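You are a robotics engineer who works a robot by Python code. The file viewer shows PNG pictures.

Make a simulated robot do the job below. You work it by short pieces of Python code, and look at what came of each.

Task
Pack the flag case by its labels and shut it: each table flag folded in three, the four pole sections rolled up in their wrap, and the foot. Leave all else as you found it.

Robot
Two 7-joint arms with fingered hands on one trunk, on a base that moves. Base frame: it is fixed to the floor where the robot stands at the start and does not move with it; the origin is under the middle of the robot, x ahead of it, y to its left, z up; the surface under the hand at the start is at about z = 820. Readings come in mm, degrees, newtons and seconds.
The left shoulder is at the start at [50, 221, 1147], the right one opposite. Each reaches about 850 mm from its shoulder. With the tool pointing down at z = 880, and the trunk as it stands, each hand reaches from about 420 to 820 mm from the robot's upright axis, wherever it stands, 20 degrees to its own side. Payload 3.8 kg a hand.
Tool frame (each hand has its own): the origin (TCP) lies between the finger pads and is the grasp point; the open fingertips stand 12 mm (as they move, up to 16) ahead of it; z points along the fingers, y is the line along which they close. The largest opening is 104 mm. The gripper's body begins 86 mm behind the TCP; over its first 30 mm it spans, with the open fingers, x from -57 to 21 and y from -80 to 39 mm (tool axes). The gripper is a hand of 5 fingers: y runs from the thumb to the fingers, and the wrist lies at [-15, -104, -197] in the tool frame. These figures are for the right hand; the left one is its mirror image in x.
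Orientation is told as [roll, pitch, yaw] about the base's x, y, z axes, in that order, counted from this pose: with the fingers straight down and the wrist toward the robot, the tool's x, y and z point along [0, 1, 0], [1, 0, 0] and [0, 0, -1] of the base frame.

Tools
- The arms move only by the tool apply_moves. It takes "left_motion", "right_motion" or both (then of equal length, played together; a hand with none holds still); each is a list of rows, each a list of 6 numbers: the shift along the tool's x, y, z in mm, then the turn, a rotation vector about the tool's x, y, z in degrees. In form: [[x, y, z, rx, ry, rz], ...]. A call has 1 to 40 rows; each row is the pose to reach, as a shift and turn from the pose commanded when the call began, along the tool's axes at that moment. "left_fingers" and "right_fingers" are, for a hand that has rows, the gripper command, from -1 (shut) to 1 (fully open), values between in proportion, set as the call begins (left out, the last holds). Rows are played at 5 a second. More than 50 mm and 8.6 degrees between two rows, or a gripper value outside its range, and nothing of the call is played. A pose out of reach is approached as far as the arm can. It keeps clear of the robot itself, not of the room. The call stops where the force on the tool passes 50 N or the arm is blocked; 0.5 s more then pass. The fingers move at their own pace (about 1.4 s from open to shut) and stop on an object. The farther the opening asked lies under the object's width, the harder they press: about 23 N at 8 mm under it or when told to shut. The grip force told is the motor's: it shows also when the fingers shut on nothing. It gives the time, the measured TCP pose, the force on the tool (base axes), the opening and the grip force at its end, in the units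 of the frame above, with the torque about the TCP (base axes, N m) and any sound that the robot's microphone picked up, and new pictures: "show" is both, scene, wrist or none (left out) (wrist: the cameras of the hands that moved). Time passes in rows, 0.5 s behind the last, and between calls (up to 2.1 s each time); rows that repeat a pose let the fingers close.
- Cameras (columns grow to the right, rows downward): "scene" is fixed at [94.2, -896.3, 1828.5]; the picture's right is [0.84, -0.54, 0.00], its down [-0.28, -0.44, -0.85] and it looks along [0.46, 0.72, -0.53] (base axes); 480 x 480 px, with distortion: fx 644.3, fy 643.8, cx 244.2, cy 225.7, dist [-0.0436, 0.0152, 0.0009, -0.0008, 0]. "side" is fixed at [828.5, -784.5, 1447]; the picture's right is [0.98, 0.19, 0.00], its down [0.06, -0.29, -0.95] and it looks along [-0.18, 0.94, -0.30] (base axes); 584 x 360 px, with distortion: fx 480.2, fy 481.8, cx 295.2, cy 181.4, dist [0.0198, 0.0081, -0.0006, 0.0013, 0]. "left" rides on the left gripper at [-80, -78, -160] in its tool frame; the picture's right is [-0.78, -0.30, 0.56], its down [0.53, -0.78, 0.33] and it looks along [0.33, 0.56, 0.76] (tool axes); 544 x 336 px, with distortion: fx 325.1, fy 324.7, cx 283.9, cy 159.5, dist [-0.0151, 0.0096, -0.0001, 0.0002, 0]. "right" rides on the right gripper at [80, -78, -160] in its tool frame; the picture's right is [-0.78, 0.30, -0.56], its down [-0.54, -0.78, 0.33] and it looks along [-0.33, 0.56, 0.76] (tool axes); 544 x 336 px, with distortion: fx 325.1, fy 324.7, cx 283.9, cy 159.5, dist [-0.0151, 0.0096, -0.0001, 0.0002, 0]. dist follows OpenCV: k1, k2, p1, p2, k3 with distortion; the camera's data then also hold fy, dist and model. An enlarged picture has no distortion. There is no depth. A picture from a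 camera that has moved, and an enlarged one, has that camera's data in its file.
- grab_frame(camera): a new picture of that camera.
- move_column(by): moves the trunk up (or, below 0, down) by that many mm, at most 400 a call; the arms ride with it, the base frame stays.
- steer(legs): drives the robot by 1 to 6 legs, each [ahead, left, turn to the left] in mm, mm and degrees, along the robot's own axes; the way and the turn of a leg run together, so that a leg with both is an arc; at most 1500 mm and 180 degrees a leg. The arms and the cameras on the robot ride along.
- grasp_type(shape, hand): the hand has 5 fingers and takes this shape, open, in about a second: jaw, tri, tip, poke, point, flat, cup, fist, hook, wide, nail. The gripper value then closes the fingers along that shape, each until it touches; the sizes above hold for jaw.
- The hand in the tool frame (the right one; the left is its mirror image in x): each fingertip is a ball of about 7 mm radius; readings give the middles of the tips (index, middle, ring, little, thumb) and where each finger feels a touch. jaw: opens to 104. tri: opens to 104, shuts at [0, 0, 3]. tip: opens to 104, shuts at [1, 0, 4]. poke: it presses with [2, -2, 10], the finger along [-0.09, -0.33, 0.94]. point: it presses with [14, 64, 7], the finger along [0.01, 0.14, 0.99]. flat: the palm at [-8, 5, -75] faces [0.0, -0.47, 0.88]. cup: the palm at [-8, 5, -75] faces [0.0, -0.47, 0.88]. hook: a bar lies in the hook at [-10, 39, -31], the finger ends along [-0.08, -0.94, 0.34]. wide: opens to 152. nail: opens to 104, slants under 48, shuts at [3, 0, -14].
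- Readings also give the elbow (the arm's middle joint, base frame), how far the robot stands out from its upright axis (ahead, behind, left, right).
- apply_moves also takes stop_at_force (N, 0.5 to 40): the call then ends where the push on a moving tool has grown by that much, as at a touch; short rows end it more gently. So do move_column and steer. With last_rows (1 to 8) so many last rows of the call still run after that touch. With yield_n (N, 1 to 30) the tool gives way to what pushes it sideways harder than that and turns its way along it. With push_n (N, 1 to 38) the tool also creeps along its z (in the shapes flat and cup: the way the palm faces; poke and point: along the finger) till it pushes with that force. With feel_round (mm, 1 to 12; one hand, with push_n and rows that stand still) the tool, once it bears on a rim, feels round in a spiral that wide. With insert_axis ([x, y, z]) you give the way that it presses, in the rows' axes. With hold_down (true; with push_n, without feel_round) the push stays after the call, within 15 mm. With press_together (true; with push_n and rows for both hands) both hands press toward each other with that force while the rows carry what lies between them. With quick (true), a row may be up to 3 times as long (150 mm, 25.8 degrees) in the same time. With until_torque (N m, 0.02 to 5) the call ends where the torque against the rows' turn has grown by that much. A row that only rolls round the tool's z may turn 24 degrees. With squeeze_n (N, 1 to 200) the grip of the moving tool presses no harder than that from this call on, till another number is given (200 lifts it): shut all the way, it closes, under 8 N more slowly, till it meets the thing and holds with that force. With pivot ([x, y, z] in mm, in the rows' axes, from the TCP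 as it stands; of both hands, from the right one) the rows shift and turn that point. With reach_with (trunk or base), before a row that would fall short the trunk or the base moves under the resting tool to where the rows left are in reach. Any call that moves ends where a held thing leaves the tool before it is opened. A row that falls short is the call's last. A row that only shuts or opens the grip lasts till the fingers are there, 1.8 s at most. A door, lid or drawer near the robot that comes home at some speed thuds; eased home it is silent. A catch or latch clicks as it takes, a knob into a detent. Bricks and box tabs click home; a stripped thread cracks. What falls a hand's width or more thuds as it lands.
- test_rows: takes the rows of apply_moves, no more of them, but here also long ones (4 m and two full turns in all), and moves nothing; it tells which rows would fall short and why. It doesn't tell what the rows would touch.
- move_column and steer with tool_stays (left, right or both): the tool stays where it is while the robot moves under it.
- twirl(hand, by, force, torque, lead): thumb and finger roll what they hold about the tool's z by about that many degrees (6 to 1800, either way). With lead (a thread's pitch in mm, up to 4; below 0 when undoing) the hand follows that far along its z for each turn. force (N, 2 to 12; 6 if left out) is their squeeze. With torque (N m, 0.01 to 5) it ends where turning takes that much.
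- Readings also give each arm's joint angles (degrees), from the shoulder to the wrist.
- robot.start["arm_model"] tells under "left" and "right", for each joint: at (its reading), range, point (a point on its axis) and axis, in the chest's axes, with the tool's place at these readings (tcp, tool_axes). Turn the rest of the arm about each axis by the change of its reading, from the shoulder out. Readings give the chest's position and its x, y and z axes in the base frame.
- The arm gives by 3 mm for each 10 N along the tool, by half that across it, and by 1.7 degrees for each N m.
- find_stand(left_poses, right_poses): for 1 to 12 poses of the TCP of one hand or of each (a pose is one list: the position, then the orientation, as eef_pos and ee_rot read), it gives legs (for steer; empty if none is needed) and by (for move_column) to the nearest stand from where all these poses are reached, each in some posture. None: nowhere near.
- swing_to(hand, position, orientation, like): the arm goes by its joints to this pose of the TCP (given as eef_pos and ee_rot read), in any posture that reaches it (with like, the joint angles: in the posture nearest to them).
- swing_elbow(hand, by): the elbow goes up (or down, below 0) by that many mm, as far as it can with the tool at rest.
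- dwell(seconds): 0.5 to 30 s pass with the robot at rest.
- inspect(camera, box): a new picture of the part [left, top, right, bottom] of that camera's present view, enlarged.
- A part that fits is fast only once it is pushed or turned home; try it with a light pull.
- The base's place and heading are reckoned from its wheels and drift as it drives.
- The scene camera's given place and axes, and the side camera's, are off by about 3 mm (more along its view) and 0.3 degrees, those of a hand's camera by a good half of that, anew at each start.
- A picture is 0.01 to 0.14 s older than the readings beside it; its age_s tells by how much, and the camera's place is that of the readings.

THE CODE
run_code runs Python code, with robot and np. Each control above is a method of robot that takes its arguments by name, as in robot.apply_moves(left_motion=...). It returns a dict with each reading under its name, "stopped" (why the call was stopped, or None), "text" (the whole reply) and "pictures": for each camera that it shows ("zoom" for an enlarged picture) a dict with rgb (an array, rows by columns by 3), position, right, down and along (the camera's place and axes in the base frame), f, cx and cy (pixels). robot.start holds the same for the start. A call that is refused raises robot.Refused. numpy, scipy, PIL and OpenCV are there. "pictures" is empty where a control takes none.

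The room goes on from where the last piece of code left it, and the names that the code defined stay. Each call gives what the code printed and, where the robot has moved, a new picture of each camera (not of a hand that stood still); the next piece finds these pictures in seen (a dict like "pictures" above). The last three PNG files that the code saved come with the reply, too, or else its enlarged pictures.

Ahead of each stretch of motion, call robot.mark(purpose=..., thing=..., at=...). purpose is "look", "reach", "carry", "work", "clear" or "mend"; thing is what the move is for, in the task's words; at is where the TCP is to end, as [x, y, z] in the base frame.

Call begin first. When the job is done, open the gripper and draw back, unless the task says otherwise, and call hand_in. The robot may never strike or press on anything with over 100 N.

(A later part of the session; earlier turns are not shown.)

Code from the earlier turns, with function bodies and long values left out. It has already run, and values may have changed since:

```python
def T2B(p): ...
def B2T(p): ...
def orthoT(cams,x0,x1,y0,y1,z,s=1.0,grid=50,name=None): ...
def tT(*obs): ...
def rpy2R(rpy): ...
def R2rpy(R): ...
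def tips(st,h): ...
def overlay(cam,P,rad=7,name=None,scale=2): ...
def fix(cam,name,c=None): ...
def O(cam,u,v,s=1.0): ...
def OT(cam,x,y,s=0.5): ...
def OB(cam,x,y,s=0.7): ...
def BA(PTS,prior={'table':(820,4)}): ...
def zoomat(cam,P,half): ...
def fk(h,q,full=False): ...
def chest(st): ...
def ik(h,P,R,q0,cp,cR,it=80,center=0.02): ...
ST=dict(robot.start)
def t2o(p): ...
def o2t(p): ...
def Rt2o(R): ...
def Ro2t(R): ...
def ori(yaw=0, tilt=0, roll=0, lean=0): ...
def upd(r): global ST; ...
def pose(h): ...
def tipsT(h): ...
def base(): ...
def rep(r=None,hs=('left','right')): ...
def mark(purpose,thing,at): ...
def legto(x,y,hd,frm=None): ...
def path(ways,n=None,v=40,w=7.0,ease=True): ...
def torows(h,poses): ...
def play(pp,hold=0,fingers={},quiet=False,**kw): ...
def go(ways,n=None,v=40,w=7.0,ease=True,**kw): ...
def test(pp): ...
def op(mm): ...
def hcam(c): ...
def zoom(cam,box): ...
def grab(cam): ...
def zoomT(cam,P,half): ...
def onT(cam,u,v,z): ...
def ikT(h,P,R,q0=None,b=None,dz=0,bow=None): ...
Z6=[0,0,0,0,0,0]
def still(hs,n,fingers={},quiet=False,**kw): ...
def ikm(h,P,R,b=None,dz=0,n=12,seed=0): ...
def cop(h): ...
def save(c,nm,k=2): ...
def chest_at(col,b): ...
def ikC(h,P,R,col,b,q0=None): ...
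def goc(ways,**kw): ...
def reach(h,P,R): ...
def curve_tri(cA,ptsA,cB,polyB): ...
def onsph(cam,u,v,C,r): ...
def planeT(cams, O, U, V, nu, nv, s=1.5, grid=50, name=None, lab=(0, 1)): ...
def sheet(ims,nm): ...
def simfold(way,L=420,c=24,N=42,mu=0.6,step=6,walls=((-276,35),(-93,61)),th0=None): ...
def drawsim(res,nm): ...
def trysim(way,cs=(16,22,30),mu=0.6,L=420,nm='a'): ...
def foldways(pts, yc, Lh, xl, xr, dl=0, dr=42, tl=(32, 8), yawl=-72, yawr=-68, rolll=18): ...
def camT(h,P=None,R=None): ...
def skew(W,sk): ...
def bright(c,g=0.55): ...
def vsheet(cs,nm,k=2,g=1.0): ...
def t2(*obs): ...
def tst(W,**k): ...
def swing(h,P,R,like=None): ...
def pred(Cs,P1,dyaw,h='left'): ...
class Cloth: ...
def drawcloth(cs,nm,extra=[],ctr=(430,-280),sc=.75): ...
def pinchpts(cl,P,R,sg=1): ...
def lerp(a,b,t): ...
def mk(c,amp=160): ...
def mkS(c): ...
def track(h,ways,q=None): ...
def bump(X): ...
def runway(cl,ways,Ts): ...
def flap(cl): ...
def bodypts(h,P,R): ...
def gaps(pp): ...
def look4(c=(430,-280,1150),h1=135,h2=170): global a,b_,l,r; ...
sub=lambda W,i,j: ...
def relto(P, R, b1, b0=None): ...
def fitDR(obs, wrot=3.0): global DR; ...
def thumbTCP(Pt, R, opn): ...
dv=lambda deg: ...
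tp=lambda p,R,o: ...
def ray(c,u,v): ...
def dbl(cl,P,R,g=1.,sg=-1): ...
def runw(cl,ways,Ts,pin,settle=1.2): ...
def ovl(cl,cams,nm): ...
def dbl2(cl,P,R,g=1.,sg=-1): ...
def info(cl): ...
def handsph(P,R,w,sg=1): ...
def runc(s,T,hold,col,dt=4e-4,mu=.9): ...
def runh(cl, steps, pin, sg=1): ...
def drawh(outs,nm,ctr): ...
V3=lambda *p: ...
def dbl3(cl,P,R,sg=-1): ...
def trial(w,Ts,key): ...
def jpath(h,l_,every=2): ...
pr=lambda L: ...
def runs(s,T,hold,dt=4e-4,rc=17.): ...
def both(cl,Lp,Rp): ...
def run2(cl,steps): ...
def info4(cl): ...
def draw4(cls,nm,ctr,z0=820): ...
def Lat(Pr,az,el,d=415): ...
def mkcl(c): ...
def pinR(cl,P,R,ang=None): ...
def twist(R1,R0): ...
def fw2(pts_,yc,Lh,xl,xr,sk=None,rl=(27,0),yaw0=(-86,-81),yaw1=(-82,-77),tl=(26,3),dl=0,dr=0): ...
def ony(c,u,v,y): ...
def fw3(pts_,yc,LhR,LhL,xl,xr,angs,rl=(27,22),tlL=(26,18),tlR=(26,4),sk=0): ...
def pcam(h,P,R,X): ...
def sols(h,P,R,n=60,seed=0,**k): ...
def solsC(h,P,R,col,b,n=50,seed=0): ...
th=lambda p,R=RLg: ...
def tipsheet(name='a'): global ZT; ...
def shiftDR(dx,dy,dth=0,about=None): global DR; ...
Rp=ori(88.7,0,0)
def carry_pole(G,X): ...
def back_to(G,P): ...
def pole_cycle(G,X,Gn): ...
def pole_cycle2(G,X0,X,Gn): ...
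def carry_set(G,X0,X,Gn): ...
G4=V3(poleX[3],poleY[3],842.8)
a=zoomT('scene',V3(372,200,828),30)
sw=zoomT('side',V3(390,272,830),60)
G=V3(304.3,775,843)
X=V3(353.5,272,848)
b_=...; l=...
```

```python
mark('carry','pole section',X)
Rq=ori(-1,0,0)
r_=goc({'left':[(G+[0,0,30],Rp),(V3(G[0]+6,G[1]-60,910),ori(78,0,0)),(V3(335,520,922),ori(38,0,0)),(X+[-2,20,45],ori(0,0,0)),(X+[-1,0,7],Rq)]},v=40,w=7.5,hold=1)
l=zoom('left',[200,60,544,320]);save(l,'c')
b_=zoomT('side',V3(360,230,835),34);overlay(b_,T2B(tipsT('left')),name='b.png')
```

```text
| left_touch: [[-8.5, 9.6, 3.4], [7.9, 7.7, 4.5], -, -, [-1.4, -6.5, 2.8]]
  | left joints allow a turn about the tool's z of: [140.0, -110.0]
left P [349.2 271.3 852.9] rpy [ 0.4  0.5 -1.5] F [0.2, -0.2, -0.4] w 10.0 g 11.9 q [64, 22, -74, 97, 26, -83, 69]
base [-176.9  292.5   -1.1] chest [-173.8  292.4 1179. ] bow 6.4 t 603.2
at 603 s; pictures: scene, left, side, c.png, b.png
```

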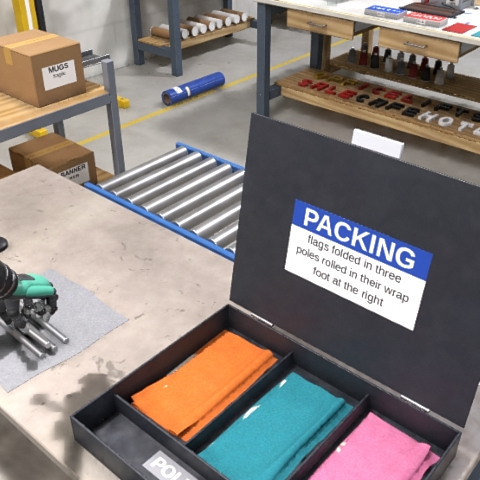

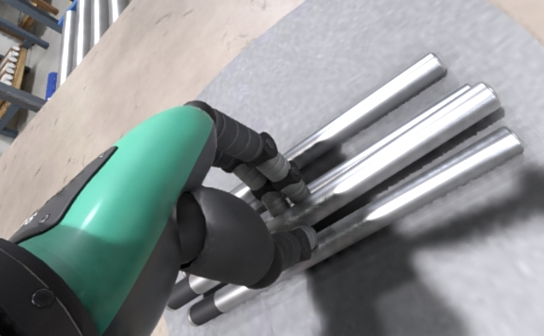

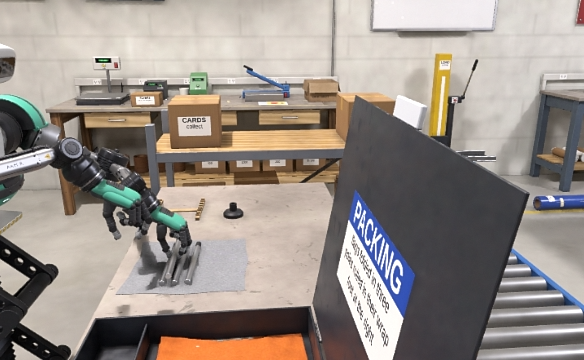

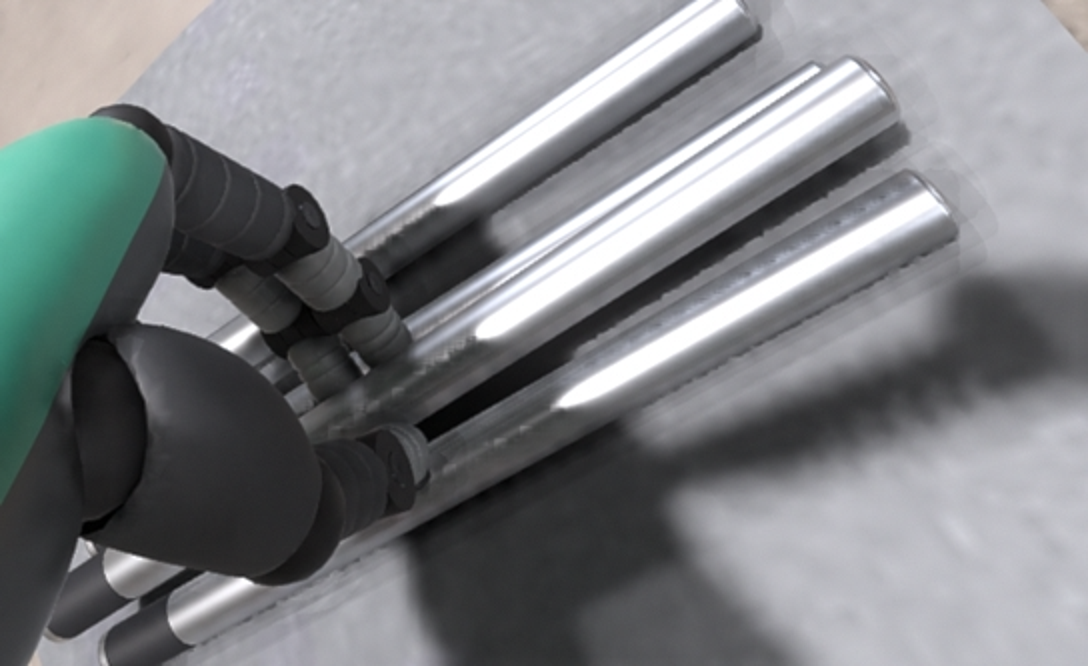

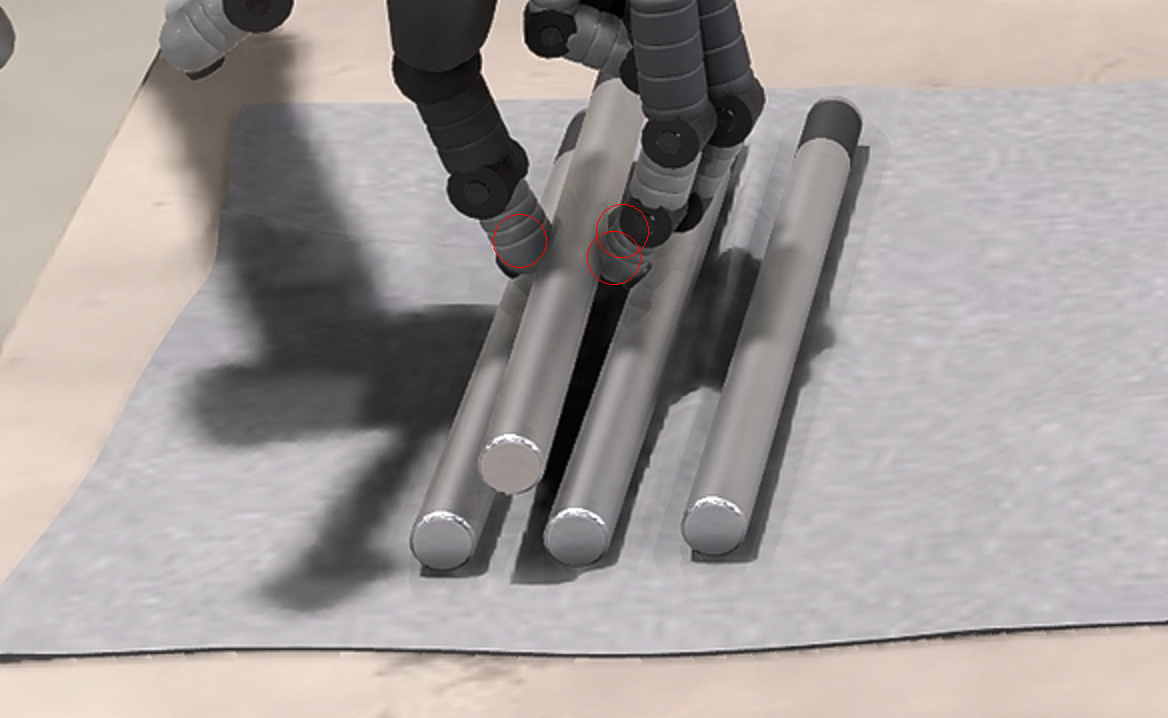

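```python
print(onT(b_,511/2,463/2,849).round(1),onT(b_,443/2,540/2,828.5).round(1),onT(b_,577/2,537/2,828.5).round(1))
P,R_=pose('left')
r_=go({'left':[(P+[2,0.5,-6],ori(-1,0,0))]},n=3,ease=False,stop_at_force=2)
r_=still(['left'],3,fingers={'left':op(22)})
b_=zoomT('side',V3(360,230,835),34);overlay(b_,T2B(tipsT('left')),name='b.png')
```

```text
[353.5 149.9 849. ] [335.6 150.9 828.5] [367.8 149.4 828.5]
STOPPED stopped in row 3 (left hand): the force on the tool changed by as much as was asked; the commanded pose now lies on the row's line, as far along as the tool got
  | left_touch: [[-9.5, 9.3, 4.2], [8.1, 7.6, 3.7], -, -, [-1.3, -8.0, 4.4]]
  | left joints allow a turn about the tool's z of: [140.0, -110.0]
  | stopped in row 3 (left hand): the force on the tool changed by as much as was asked; the commanded pose now lies on the row's line, as far along as the tool got
left P [351.7 270.8 848.2] rpy [-0.3 -0.4 -1.1] F [0.0, -0.4, 1.1] w 10.0 g 12.4 q [64, 22, -74, 97, 25, -82, 70]
base [-176.9  292.5   -1.1] chest [-173.8  292.4 1178.9] bow 6.4 t 604.7
  | left_mean force: [0.14, -0.05, 0.86]
  | right_mean force: [0.17, -0.07, 0.1]
  | left joints allow a turn about the tool's z of: [140.0, -110.0]
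left P [351.7 271.  848. ] rpy [-0.3 -0.4 -1.1] F [-0.2, -0.1, 0.5] w 20.6 g 0.1 q [64, 22, -74, 97, 25, -82, 70]
base [-176.9  292.5   -1.1] chest [-173.8  292.4 1179. ] bow 6.4 t 606.3
at 606 s; pictures: scene, left, side, b.png
```

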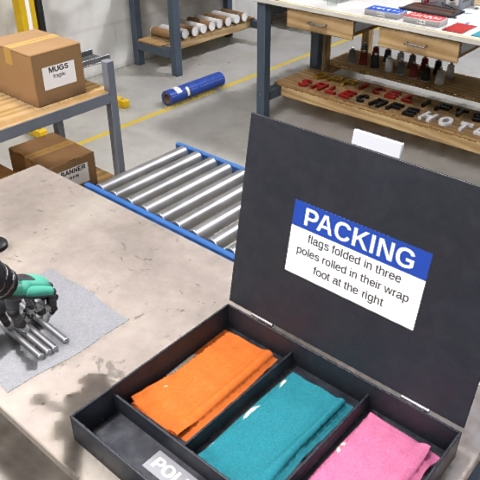

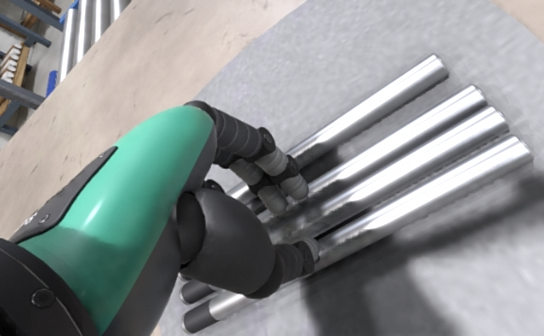

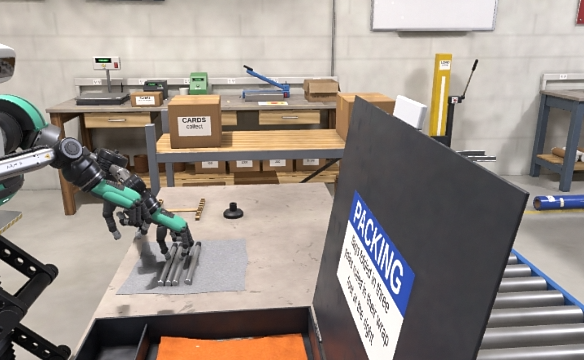

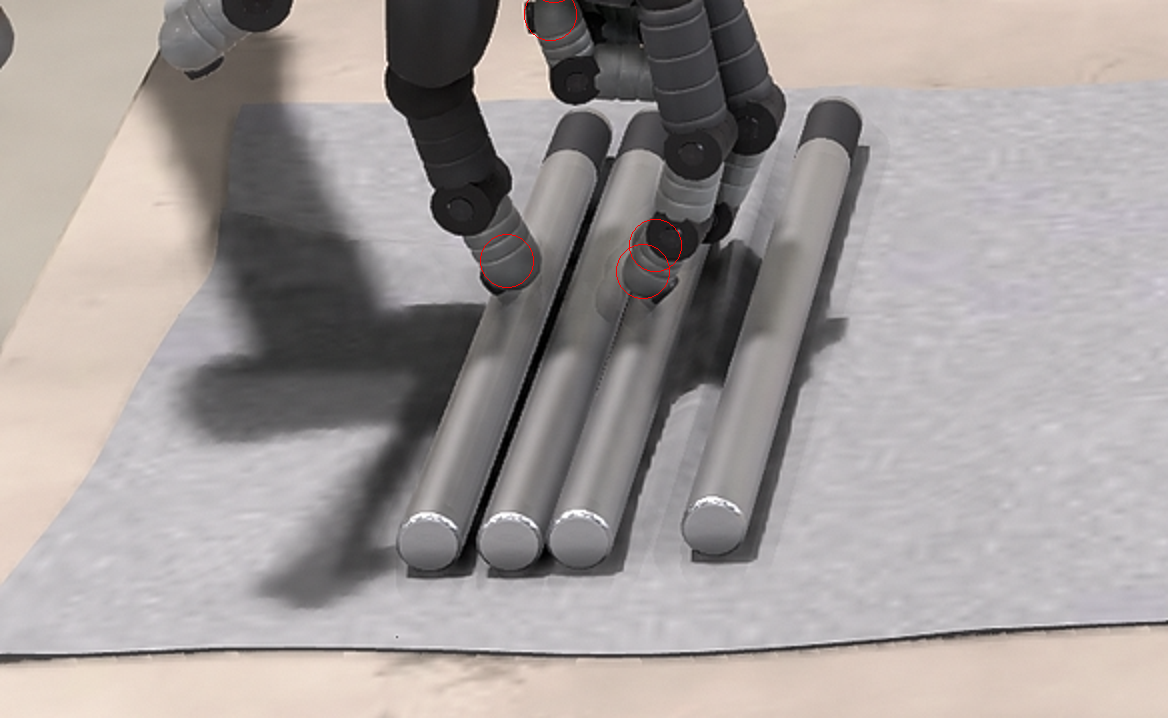

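```python
P,R_=pose('left');Rq=ori(-1,0,0)
mark('reach','wrap',(268,372,833))
W={'left':[(P+[-4,6,28],Rq),(V3(300,345,885),Rq),(V3(268,372,852),Rq)],'right':[(V3(292,85,975),ori(7,0,0)),(V3(275,140,905),ori(2,0,0)),(V3(266,172,852),Rq)]}
print(gaps(path(W)))
r_=goc(W,v=30,hold=1,fingers={'left':op(38),'right':op(38)})
l=grab('left');r=grab('right');vsheet([l,r],'c',g=.8)
b_=zoomT('side',V3(290,230,830),50);overlay(b_,T2B(np.vstack([tipsT('left'),tipsT('right')])),name='b.png')
```

```text
[87, 70, 44, 21, 4, -5, -8]
  | left joints allow a turn about the tool's z of: [230.0, -100.0]
  | right joints allow a turn about the tool's z of: [100.0, -230.0]
left P [266.3 371.4 852.3] rpy [ 0.1  0.1 -1. ] F [0.0, 0.3, -0.5] w 35.1 g 0.0 q [56, 46, -72, 125, 25, -84, 74]
right P [266.5 172.9 851.6] rpy [ 0.1  0.  -1. ] F [-1.4, 0.6, -0.7] w 35.8 g 0.0 q [86, 51, -103, 126, 34, -72, 88]
base [-176.9  292.5   -1.1] chest [-173.8  292.4 1179.4] bow 6.4 t 608.6
at 609 s; pictures: scene, right, left, side, c.png, b.png
```

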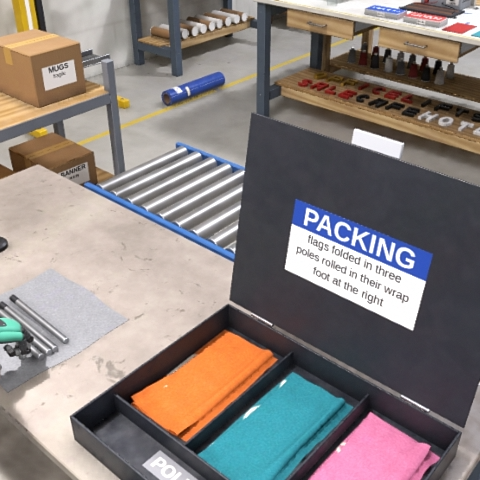

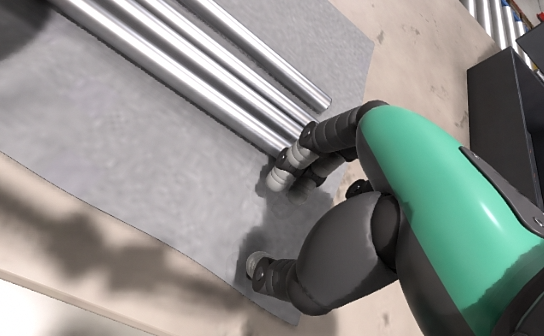

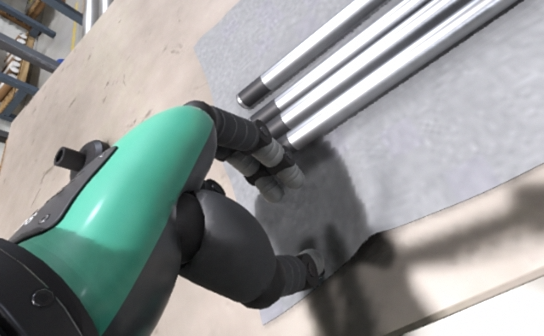

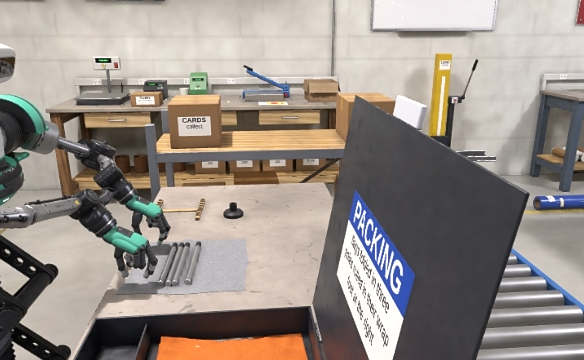

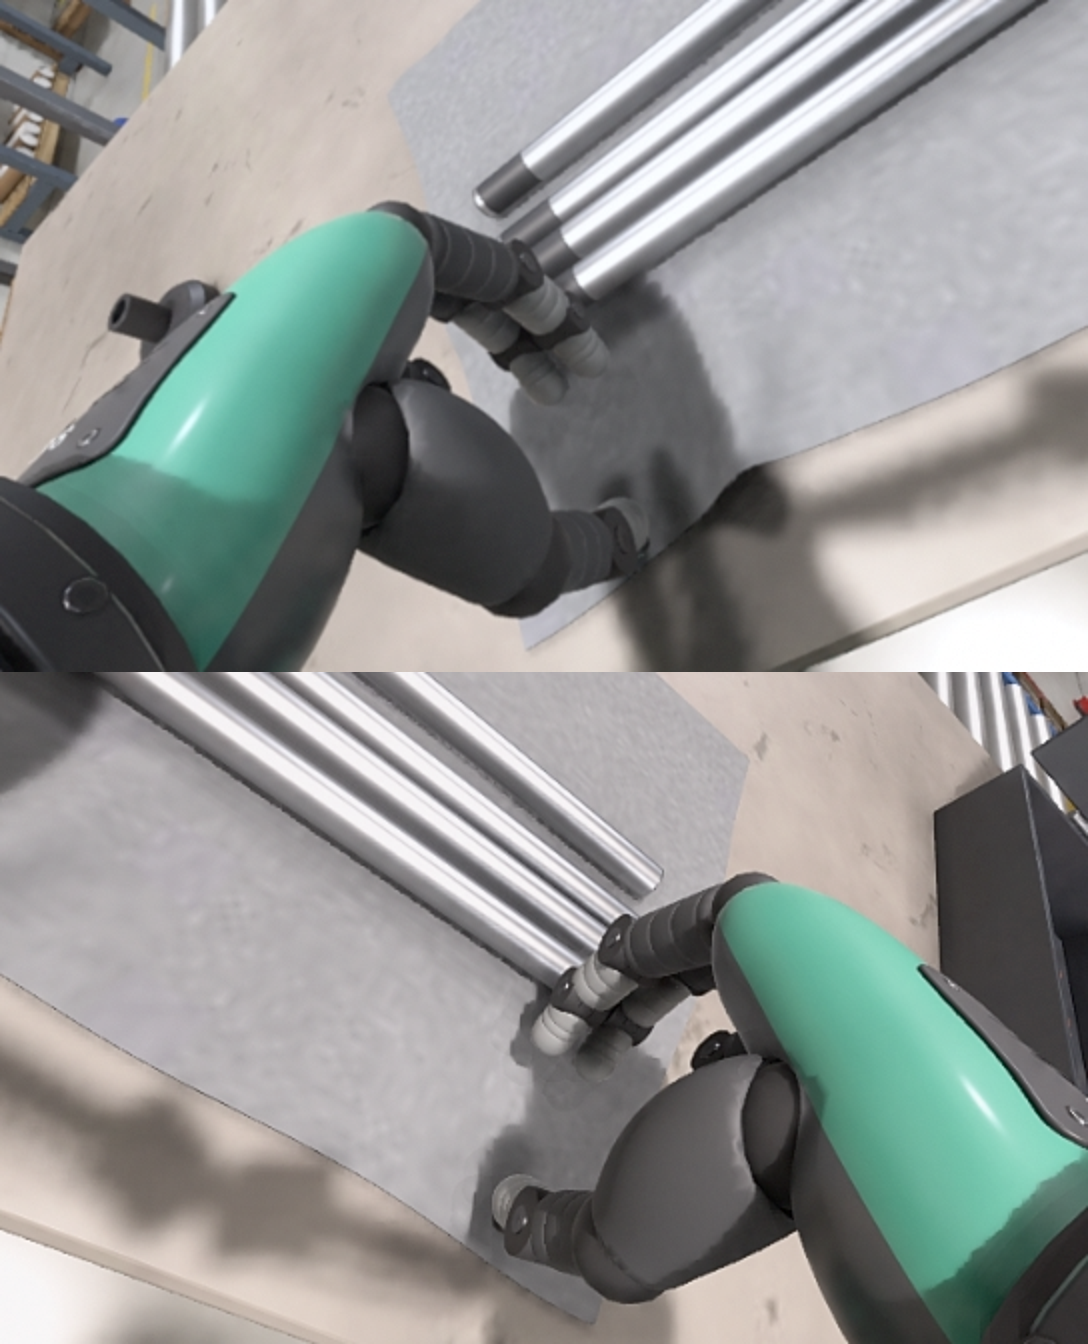

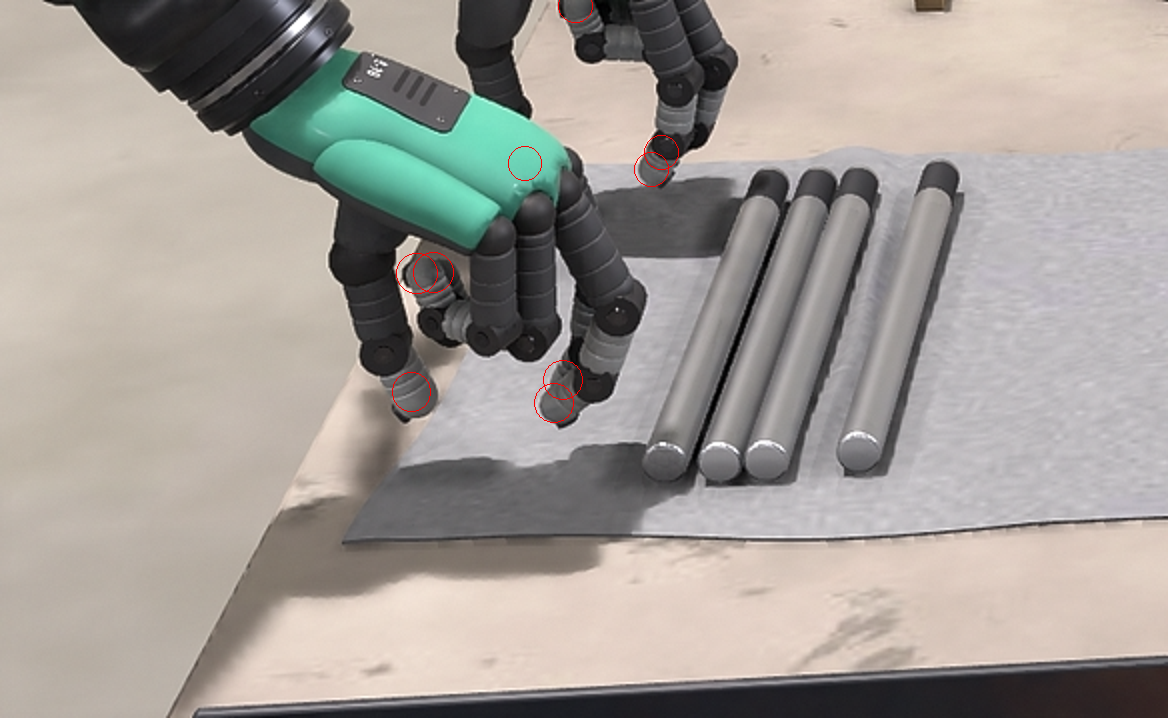

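```python
import inspect as _ins
rep()
print(tipsT('left'));print(tipsT('right'))
l=grab('left');r=grab('right');vsheet([l,r],'c')
z1=zoomT('side',[390,272,825],75);save(z1,'a',1)
z2=zoomT('scene',[390,272,825],80);save(z2,'b',1)
```

```text
left P [266.3 371.4 852.3] rpy [ 0.1  0.1 -1. ] F [0.0, 0.3, -0.5] w 35.1 g 0.0 q [56, 46, -72, 125, 25, -84, 74]
right P [266.5 172.9 851.6] rpy [ 0.1  0.  -1. ] F [-1.4, 0.6, -0.7] w 35.8 g 0.0 q [86, 51, -103, 126, 34, -72, 88]
base [-176.9  292.5   -1.1] chest [-173.8  292.4 1179.4] bow 6.4 t 608.6
[[291.9 361.7 848.7]
 [292.8 379.9 848.2]
 [260.  396.3 908.8]
 [259.5 408.6 914.5]
 [239.1 371.6 849.2]]
[[292.1 180.7 847.5]
 [292.2 163.7 847.4]
 [259.9 148.2 908. ]
 [257.7 136.5 913.3]
 [240.3 173.9 848.7]]
at 609 s; pictures: c.png, a.png, b.png
```

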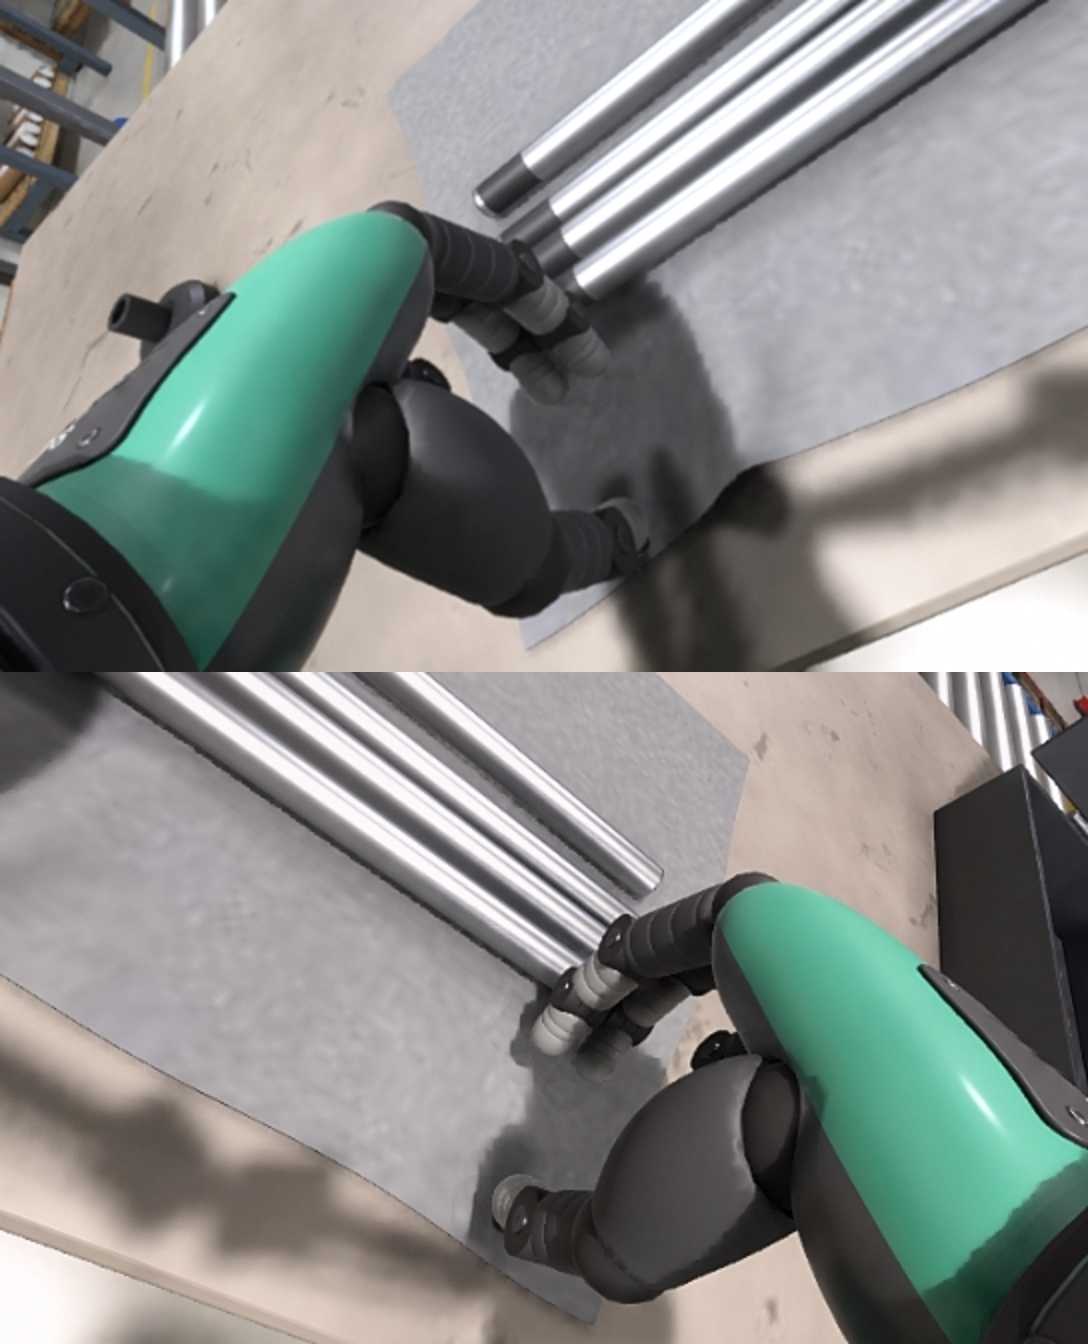

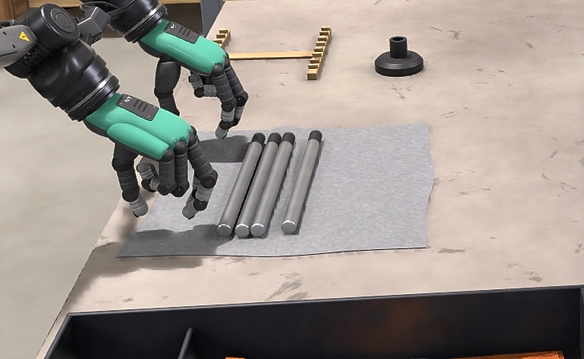

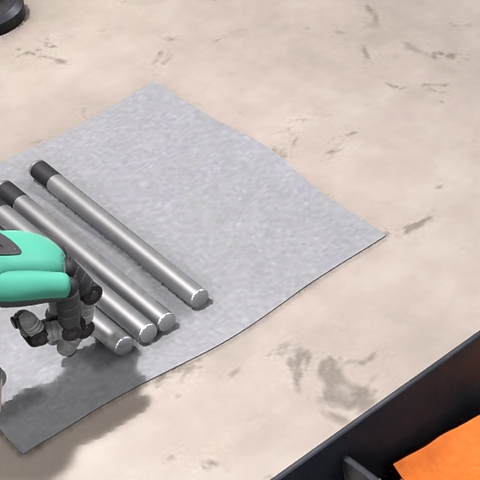

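```python
print(robot.apply_moves.__doc__ if robot.apply_moves.__doc__ else '')
mark('reach','wrap',[270,272,831])
r_=goc({'left':[([270.5,371.4,833.5],Rq)],'right':[([268.5,172.9,833.5],Rq)]},n=4,fingers={'left':op(39),'right':op(38)})
if r_ and not r_['stopped']:
    r_=still(['left','right'],5,push_n=6.5)
    for h in('left','right'): print(h,cop(h));print(tipsT(h))
l=grab('left');r=grab('right');vsheet([l,r],'c')
```

```text
| left joints allow a turn about the tool's z of: [230.0, -100.0]
  | right joints allow a turn about the tool's z of: [100.0, -50.0]
left P [271.9 371.5 835. ] rpy [ 0.1  0.1 -1. ] F [0.1, -1.3, 0.3] w 37.0 g 0.0 q [54, 45, -73, 122, 23, -82, 74]
right P [267.1 172.8 833.6] rpy [ 0.1  0.1 -0.9] F [-0.1, -0.1, 0.7] w 35.8 g 0.0 q [86, 50, -106, 124, 32, -70, 89]
base [-176.9  292.5   -1.1] chest [-173.8  292.5 1178.5] bow 6.5 t 609.9
  | left_mean force: [0.13, 0.29, 4.94]
  | right_mean force: [-0.03, -0.72, 5.36]
  | left joints allow a turn about the tool's z of: [230.0, -100.0]
  | right joints allow a turn about the tool's z of: [100.0, -50.0]
left P [272.  372.4 832.5] rpy [ 0.1  0.  -1. ] F [-0.2, 0.7, 5.5] w 39.1 g 0.1 q [54, 45, -73, 122, 23, -82, 74]
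right P [267.1 173.3 832.4] rpy [ 0.2  0.  -0.9] F [0.3, -0.1, 6.3] w 38.4 g 0.0 q [86, 50, -105, 124, 32, -70, 89]
base [-176.9  292.5   -1.1] chest [-174.4  291.6 1177. ] bow 6.4 t 611.1
left (array([  1. , -12.7]), array([ 0.7,  0. , -5.5]))
[[298.9 362.8 829.2]
 [299.  380.8 829.5]
 [265.6 397.3 888.9]
 [265.1 409.6 894.7]
 [244.7 372.6 829.4]]
right (array([ -1.5, -14.5]), array([-0.2,  0.3, -6.3]))
[[293.9 181.6 828.4]
 [292.8 164.1 828.2]
 [260.5 148.5 888.7]
 [258.3 136.8 894.1]
 [239.7 173.4 829. ]]
at 611 s; pictures: scene, right, left, side, c.png
```

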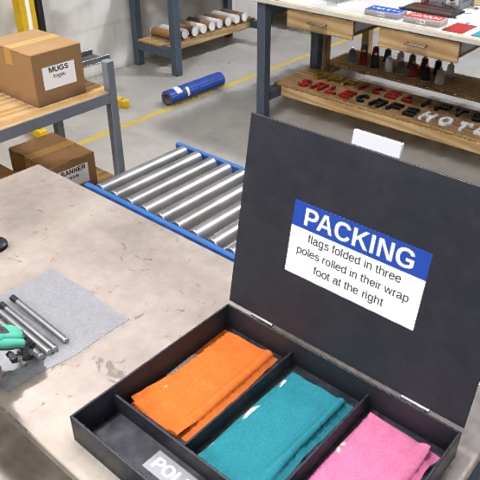

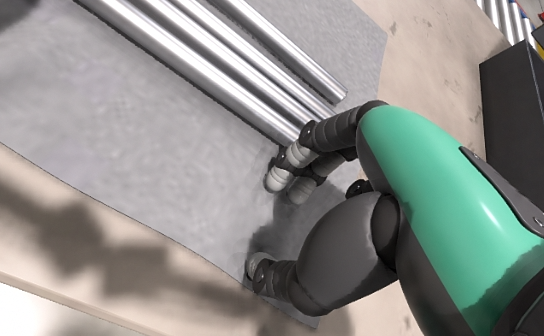

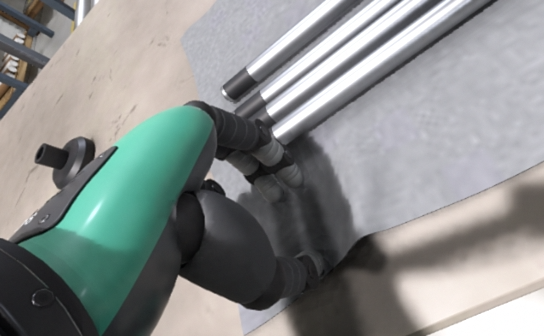

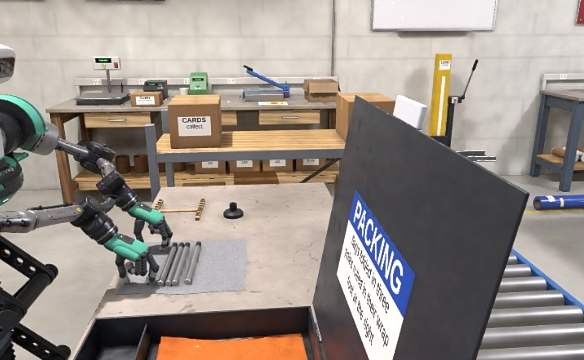

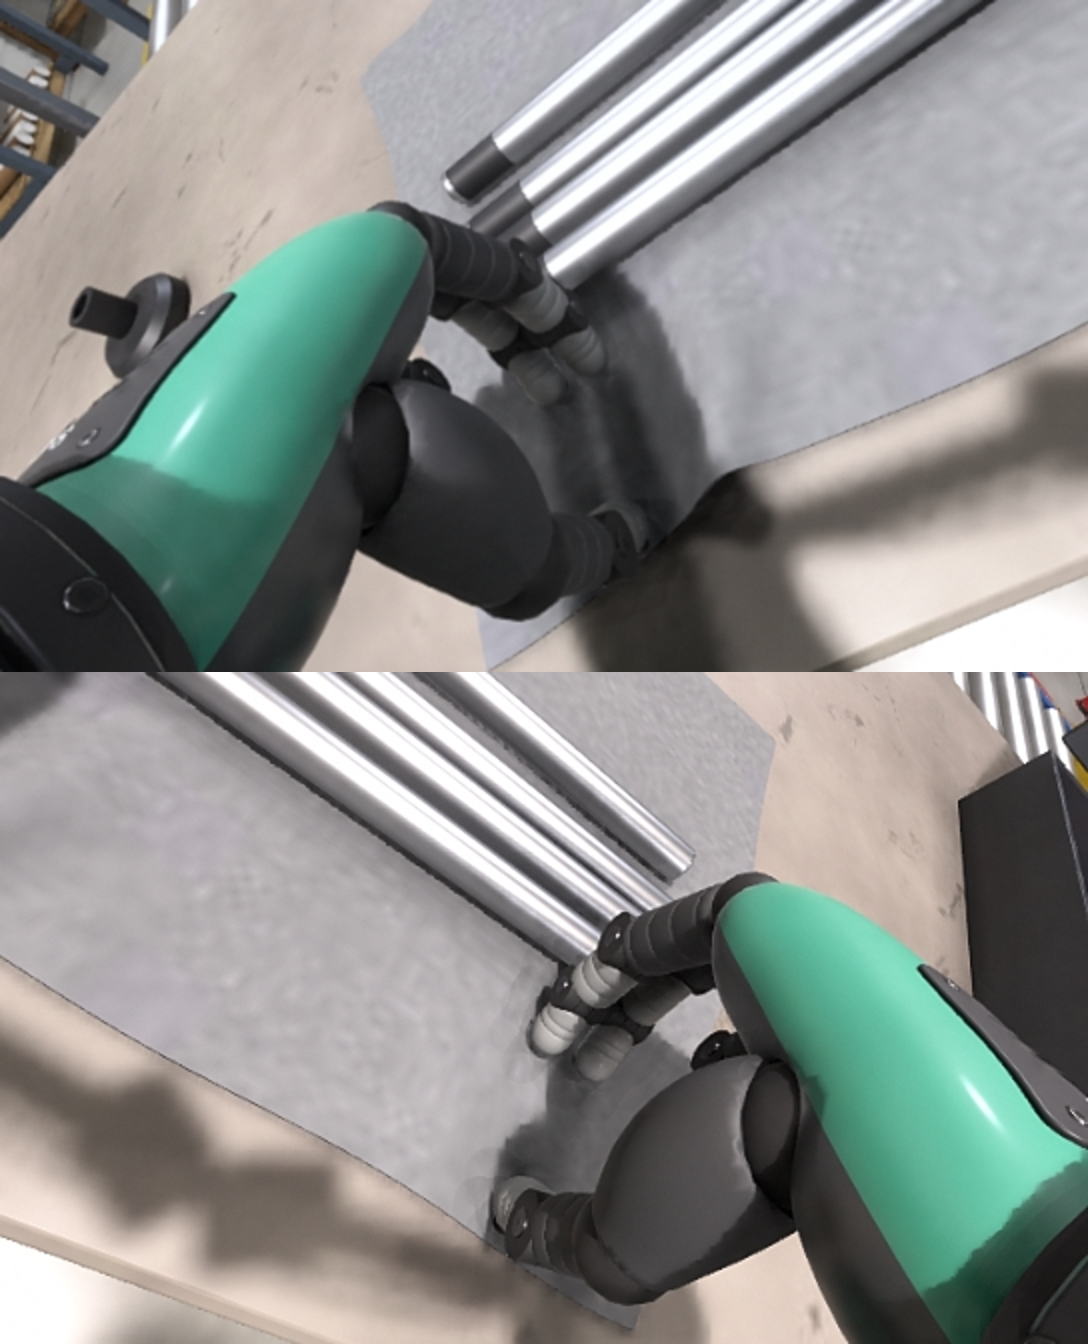

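```python
import linecache
ks=[k for k in linecache.cache if 'site-packages' not in k and 'lib/python' not in k]
print(len(ks),ks[-5:])
hits=[]
for k in ks:
    e=linecache.cache[k]
    if len(e)>2:
        s=''.join(e[2])
        if 'push_n' in s and ('fingers' in s) and '-1' in s: hits.append((k,s))
print(len(hits))
for k,s in hits[-6:-1]: print('-----',k);print(s[:1500])
```

```text
323 ['code317', 'code318', 'code319', 'code320', 'code321']
8
----- code22
r=upd(robot.apply_moves(left_motion=[[0,0,0,-1.5,0,0]]*2,push_n=9));rep(r,['left']);print(tipsT('left'))
still(['left'],3,fingers={'left':-1},push_n=9)
print(tipsT('left'))
c2=zoomT('left',[[700,-15,825]],60)
Image.fromarray(c2['rgb']).resize((1088,672),Image.BICUBIC).save('b.png')

----- code27
Rr=ori(-83,-0.3,0,11)
go({'right':[([703,5,850],Rr),([704,5,834],Rr)]},quiet=True)
still(['right'],3,push_n=7);print(tipsT('right')[[0,4]],ST['right_wrist_torque'])
c1=zoomT('right',[[705,5,825]],60);Image.fromarray(c1['rgb']).save('a.png')
still(['right'],5,fingers={'right':-1},push_n=7)
print(tipsT('right')[[0,4]],ST['right_wrist_torque'])
c2=zoomT('right',[[705,5,825]],60)
Image.fromarray(c2['rgb']).resize((1088,672),Image.BICUBIC).save('b.png')

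----- code31
r=upd(robot.apply_moves(right_motion=[[0,0,0,-0.6,0,0],[0,0,0,-1.2,0,0]]+[[0,0,0,-1.5,0,0]]*5,right_fingers=-1,push_n=6));rep(r,['right'])
print(tipsT('right')[[0,1,4]],ST['right_fingertips'],cop('right'))
c2=zoomT('right',[[700,5,825]],60);Image.fromarray(c2['rgb']).resize((1088,672),Image.BICUBIC).save('a.png')

----- code165
res=upd(robot.apply_moves(left_motion=[[0,0,0,-1.2,0,0],[0,0,0,-1.5,0,0]]+[[0,0,0,-1.5,0,0]]*4,push_n=6.5,left_fingers=-1,squeeze_n=12))
rep(res,['left']);print(ST['left_wrist_torque'],np.round(tipsT('left'),1)[[0,1,4]]);print([x for x in res['text'].split('\n') if 'touch' in x][:3])
look4((620,560,830),40,50)

----- code166
res=upd(robot.apply_moves(left_motion=[[0,0,0,0,0,0]]*3,push_n=4,left_fingers=-1,squeeze_n=12))
rep(res,['left']);print(ST['left_wrist_torque'],np.round(tipsT('left'),1)[[0,1,4]]);print([x for x in res['text'].split('\n') if 'touch' in x][:3])
a=zoomT('scene',(620,570,835),25);save(a,'a')
at 611 s; pictures: none, as the robot has not moved
```

```python
mark('work','wrap',[288,272,832])
rows=[[0,7,0,-0.4,0,0],[0,13,0,-0.8,0,0],[0,17,0,-1.0,0,0]]+[[0,18,0,-1.0,0,0]]*3
res=upd(robot.apply_moves(left_motion=rows,right_motion=rows,left_fingers=-1,right_fingers=-1,push_n=6,squeeze_n=12))
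rep(res)
for h in('left','right'): print(h,cop(h));print(tipsT(h)[[0,1,4]])
l=grab('left');r=grab('right');vsheet([l,r],'c',g=0.7)
z1=zoomT('side',[330,272,825],55);save(z1,'a',2)
```

```text
| left_mean force: [-0.69, -0.02, 5.91]
  | right_mean force: [-0.7, 0.05, 5.26]
  | right_touch: [-, -, -, -, [3.7, -14.5, 12.6]]
  | left joints allow a turn about the tool's z of: [230.0, -100.0]
  | right joints allow a turn about the tool's z of: [100.0, -50.0]
left P [290.3 371.4 834.2] rpy [-0.1 -0.7 -0.9] F [0.5, -0.9, 5.7] w 0.0 g 0.0 q [55, 44, -72, 119, 23, -80, 72]
right P [285.4 172.5 832.1] rpy [ 0.  -1.2 -1.1] F [-0.2, 0.5, 6.4] w 1.2 g 0.0 q [85, 48, -105, 120, 32, -69, 88]
base [-176.9  292.5   -1.1] chest [-174.3  291.6 1177. ] bow 6.4 t 612.8
left (array([  5.1, -19.9]), array([-1. ,  0.2, -5.7]))
[[293.2 362.6 829. ]
 [293.7 381.3 829.7]
 [280.7 371.3 831.5]]
right (array([ -0.3, -16.5]), array([ 0.5,  0.1, -6.4]))
[[287.5 181.7 828.4]
 [291.3 163.2 829.1]
 [272.9 173.3 829.3]]
at 614 s; pictures: scene, right, left, side, c.png, a.png
```

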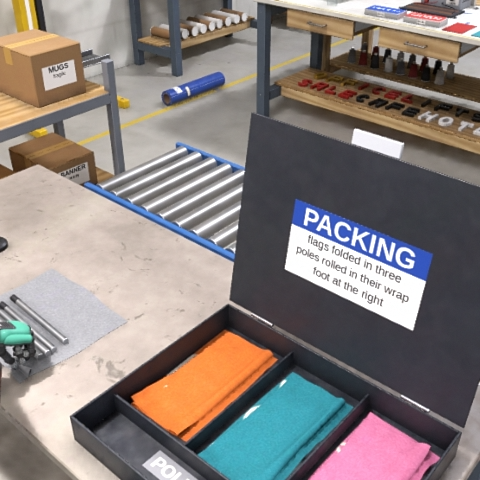

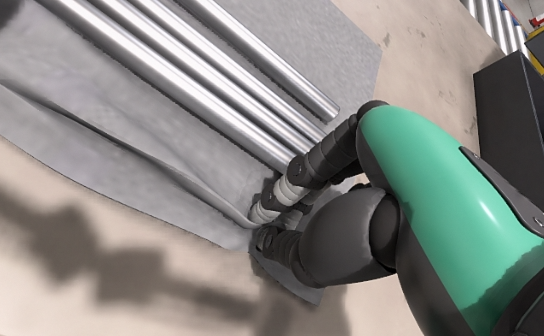

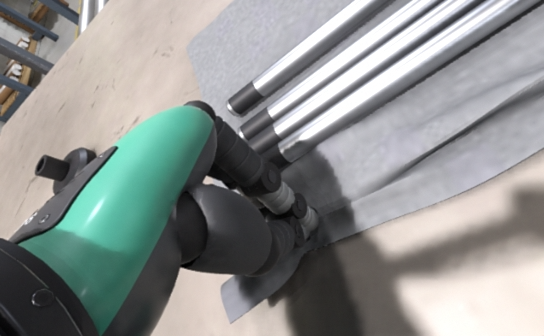

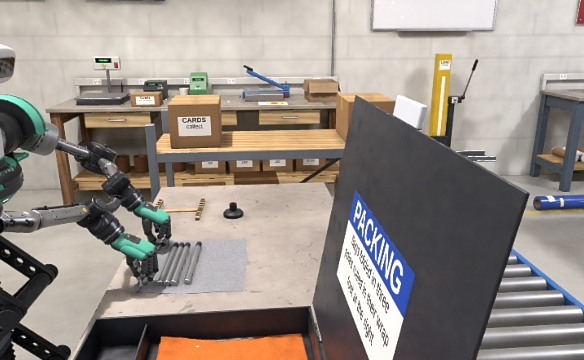

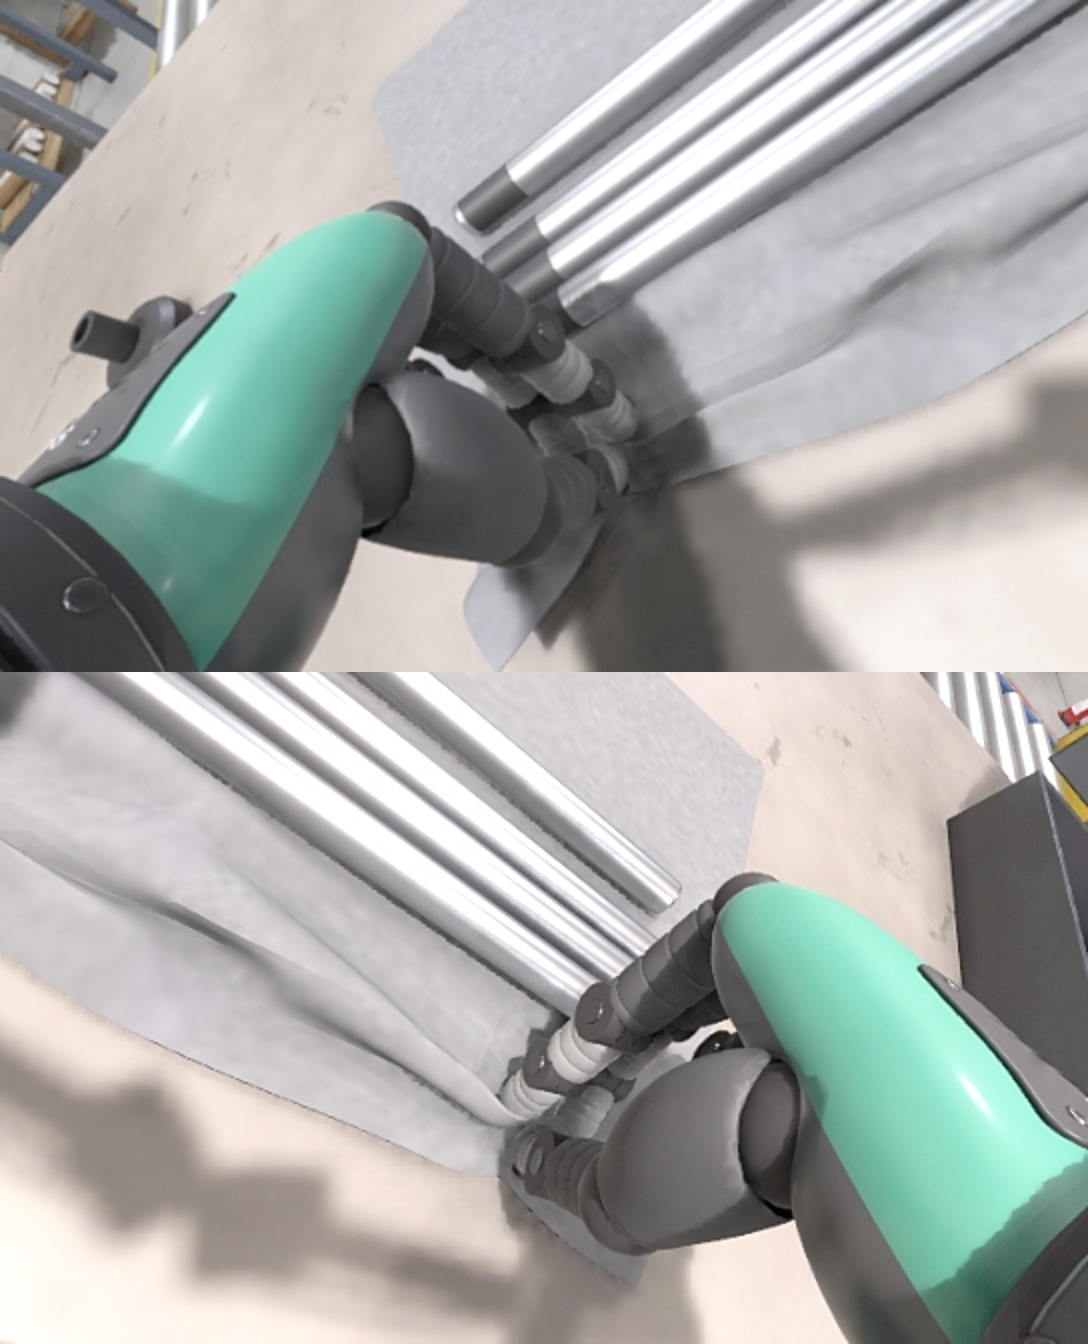

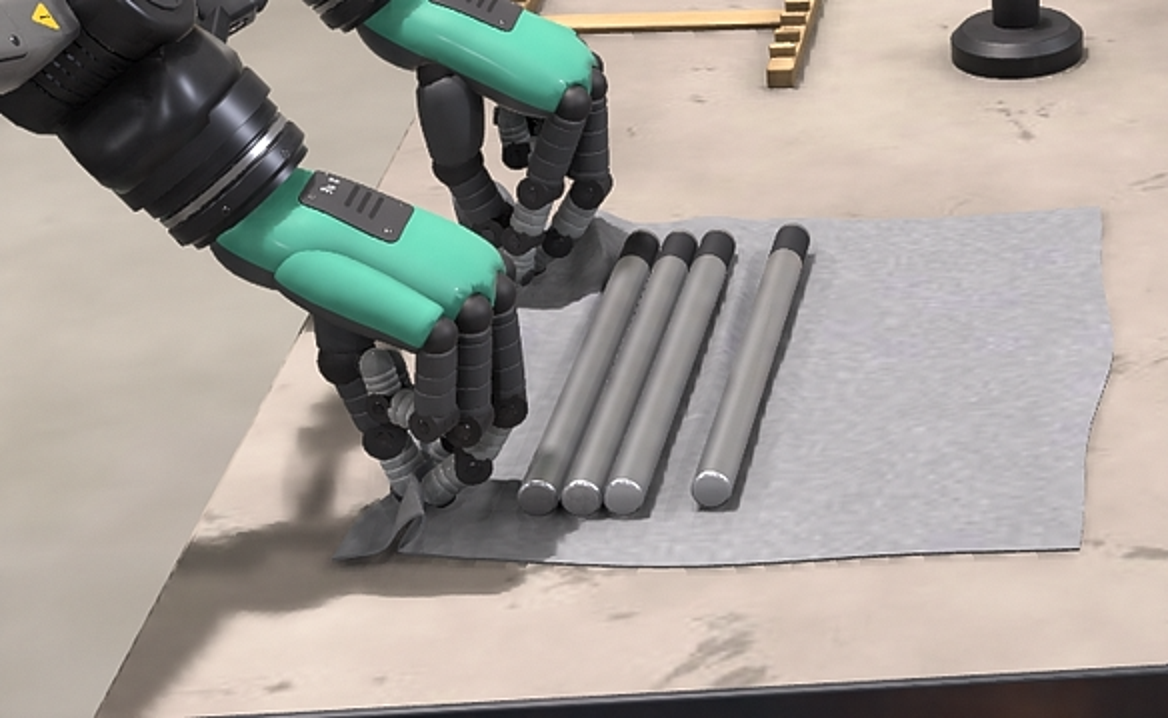

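```python
res=upd(robot.apply_moves(left_motion=[Z6]*3,right_motion=[Z6]*3,left_fingers=-1,right_fingers=-1,push_n=3.5,squeeze_n=12))
rep(res)
for h in('left','right'): print(h,cop(h));print(tipsT(h)[[0,1,4]])
a=zoomT('left',[287,371,830],45);b=zoomT('right',[283,172,830],45);vsheet([a,b],'c',g=0.6)
```

```text
| left_mean force: [0.27, -0.7, 3.67]
  | right_mean force: [-0.61, -0.01, 4.29]
  | left joints allow a turn about the tool's z of: [230.0, -100.0]
  | right joints allow a turn about the tool's z of: [100.0, -50.0]
left P [289.9 371.4 833.9] rpy [-0.1 -0.7 -0.9] F [0.3, -1.6, 4.1] w 0.0 g 11.6 q [55, 44, -72, 119, 23, -80, 72]
right P [285.8 172.7 832.5] rpy [ 0.  -1.2 -1.1] F [0.0, -0.2, 4.3] w 0.0 g 12.0 q [85, 48, -105, 120, 32, -69, 88]
base [-176.9  292.5   -1.1] chest [-174.1  291.5 1176.9] bow 6.4 t 614.8
left (array([ 5.4, -9.5]), array([-1.6, -0.2, -4.1]))
[[285.5 364.  832. ]
 [290.3 379.6 830. ]
 [283.6 372.5 831. ]]
right (array([  7.2, -12.5]), array([-0.2,  0. , -4.3]))
[[286.6 182.5 829.3]
 [286.6 163.7 828.1]
 [275.8 173.1 829.2]]
at 615 s; pictures: scene, side, c.png
```

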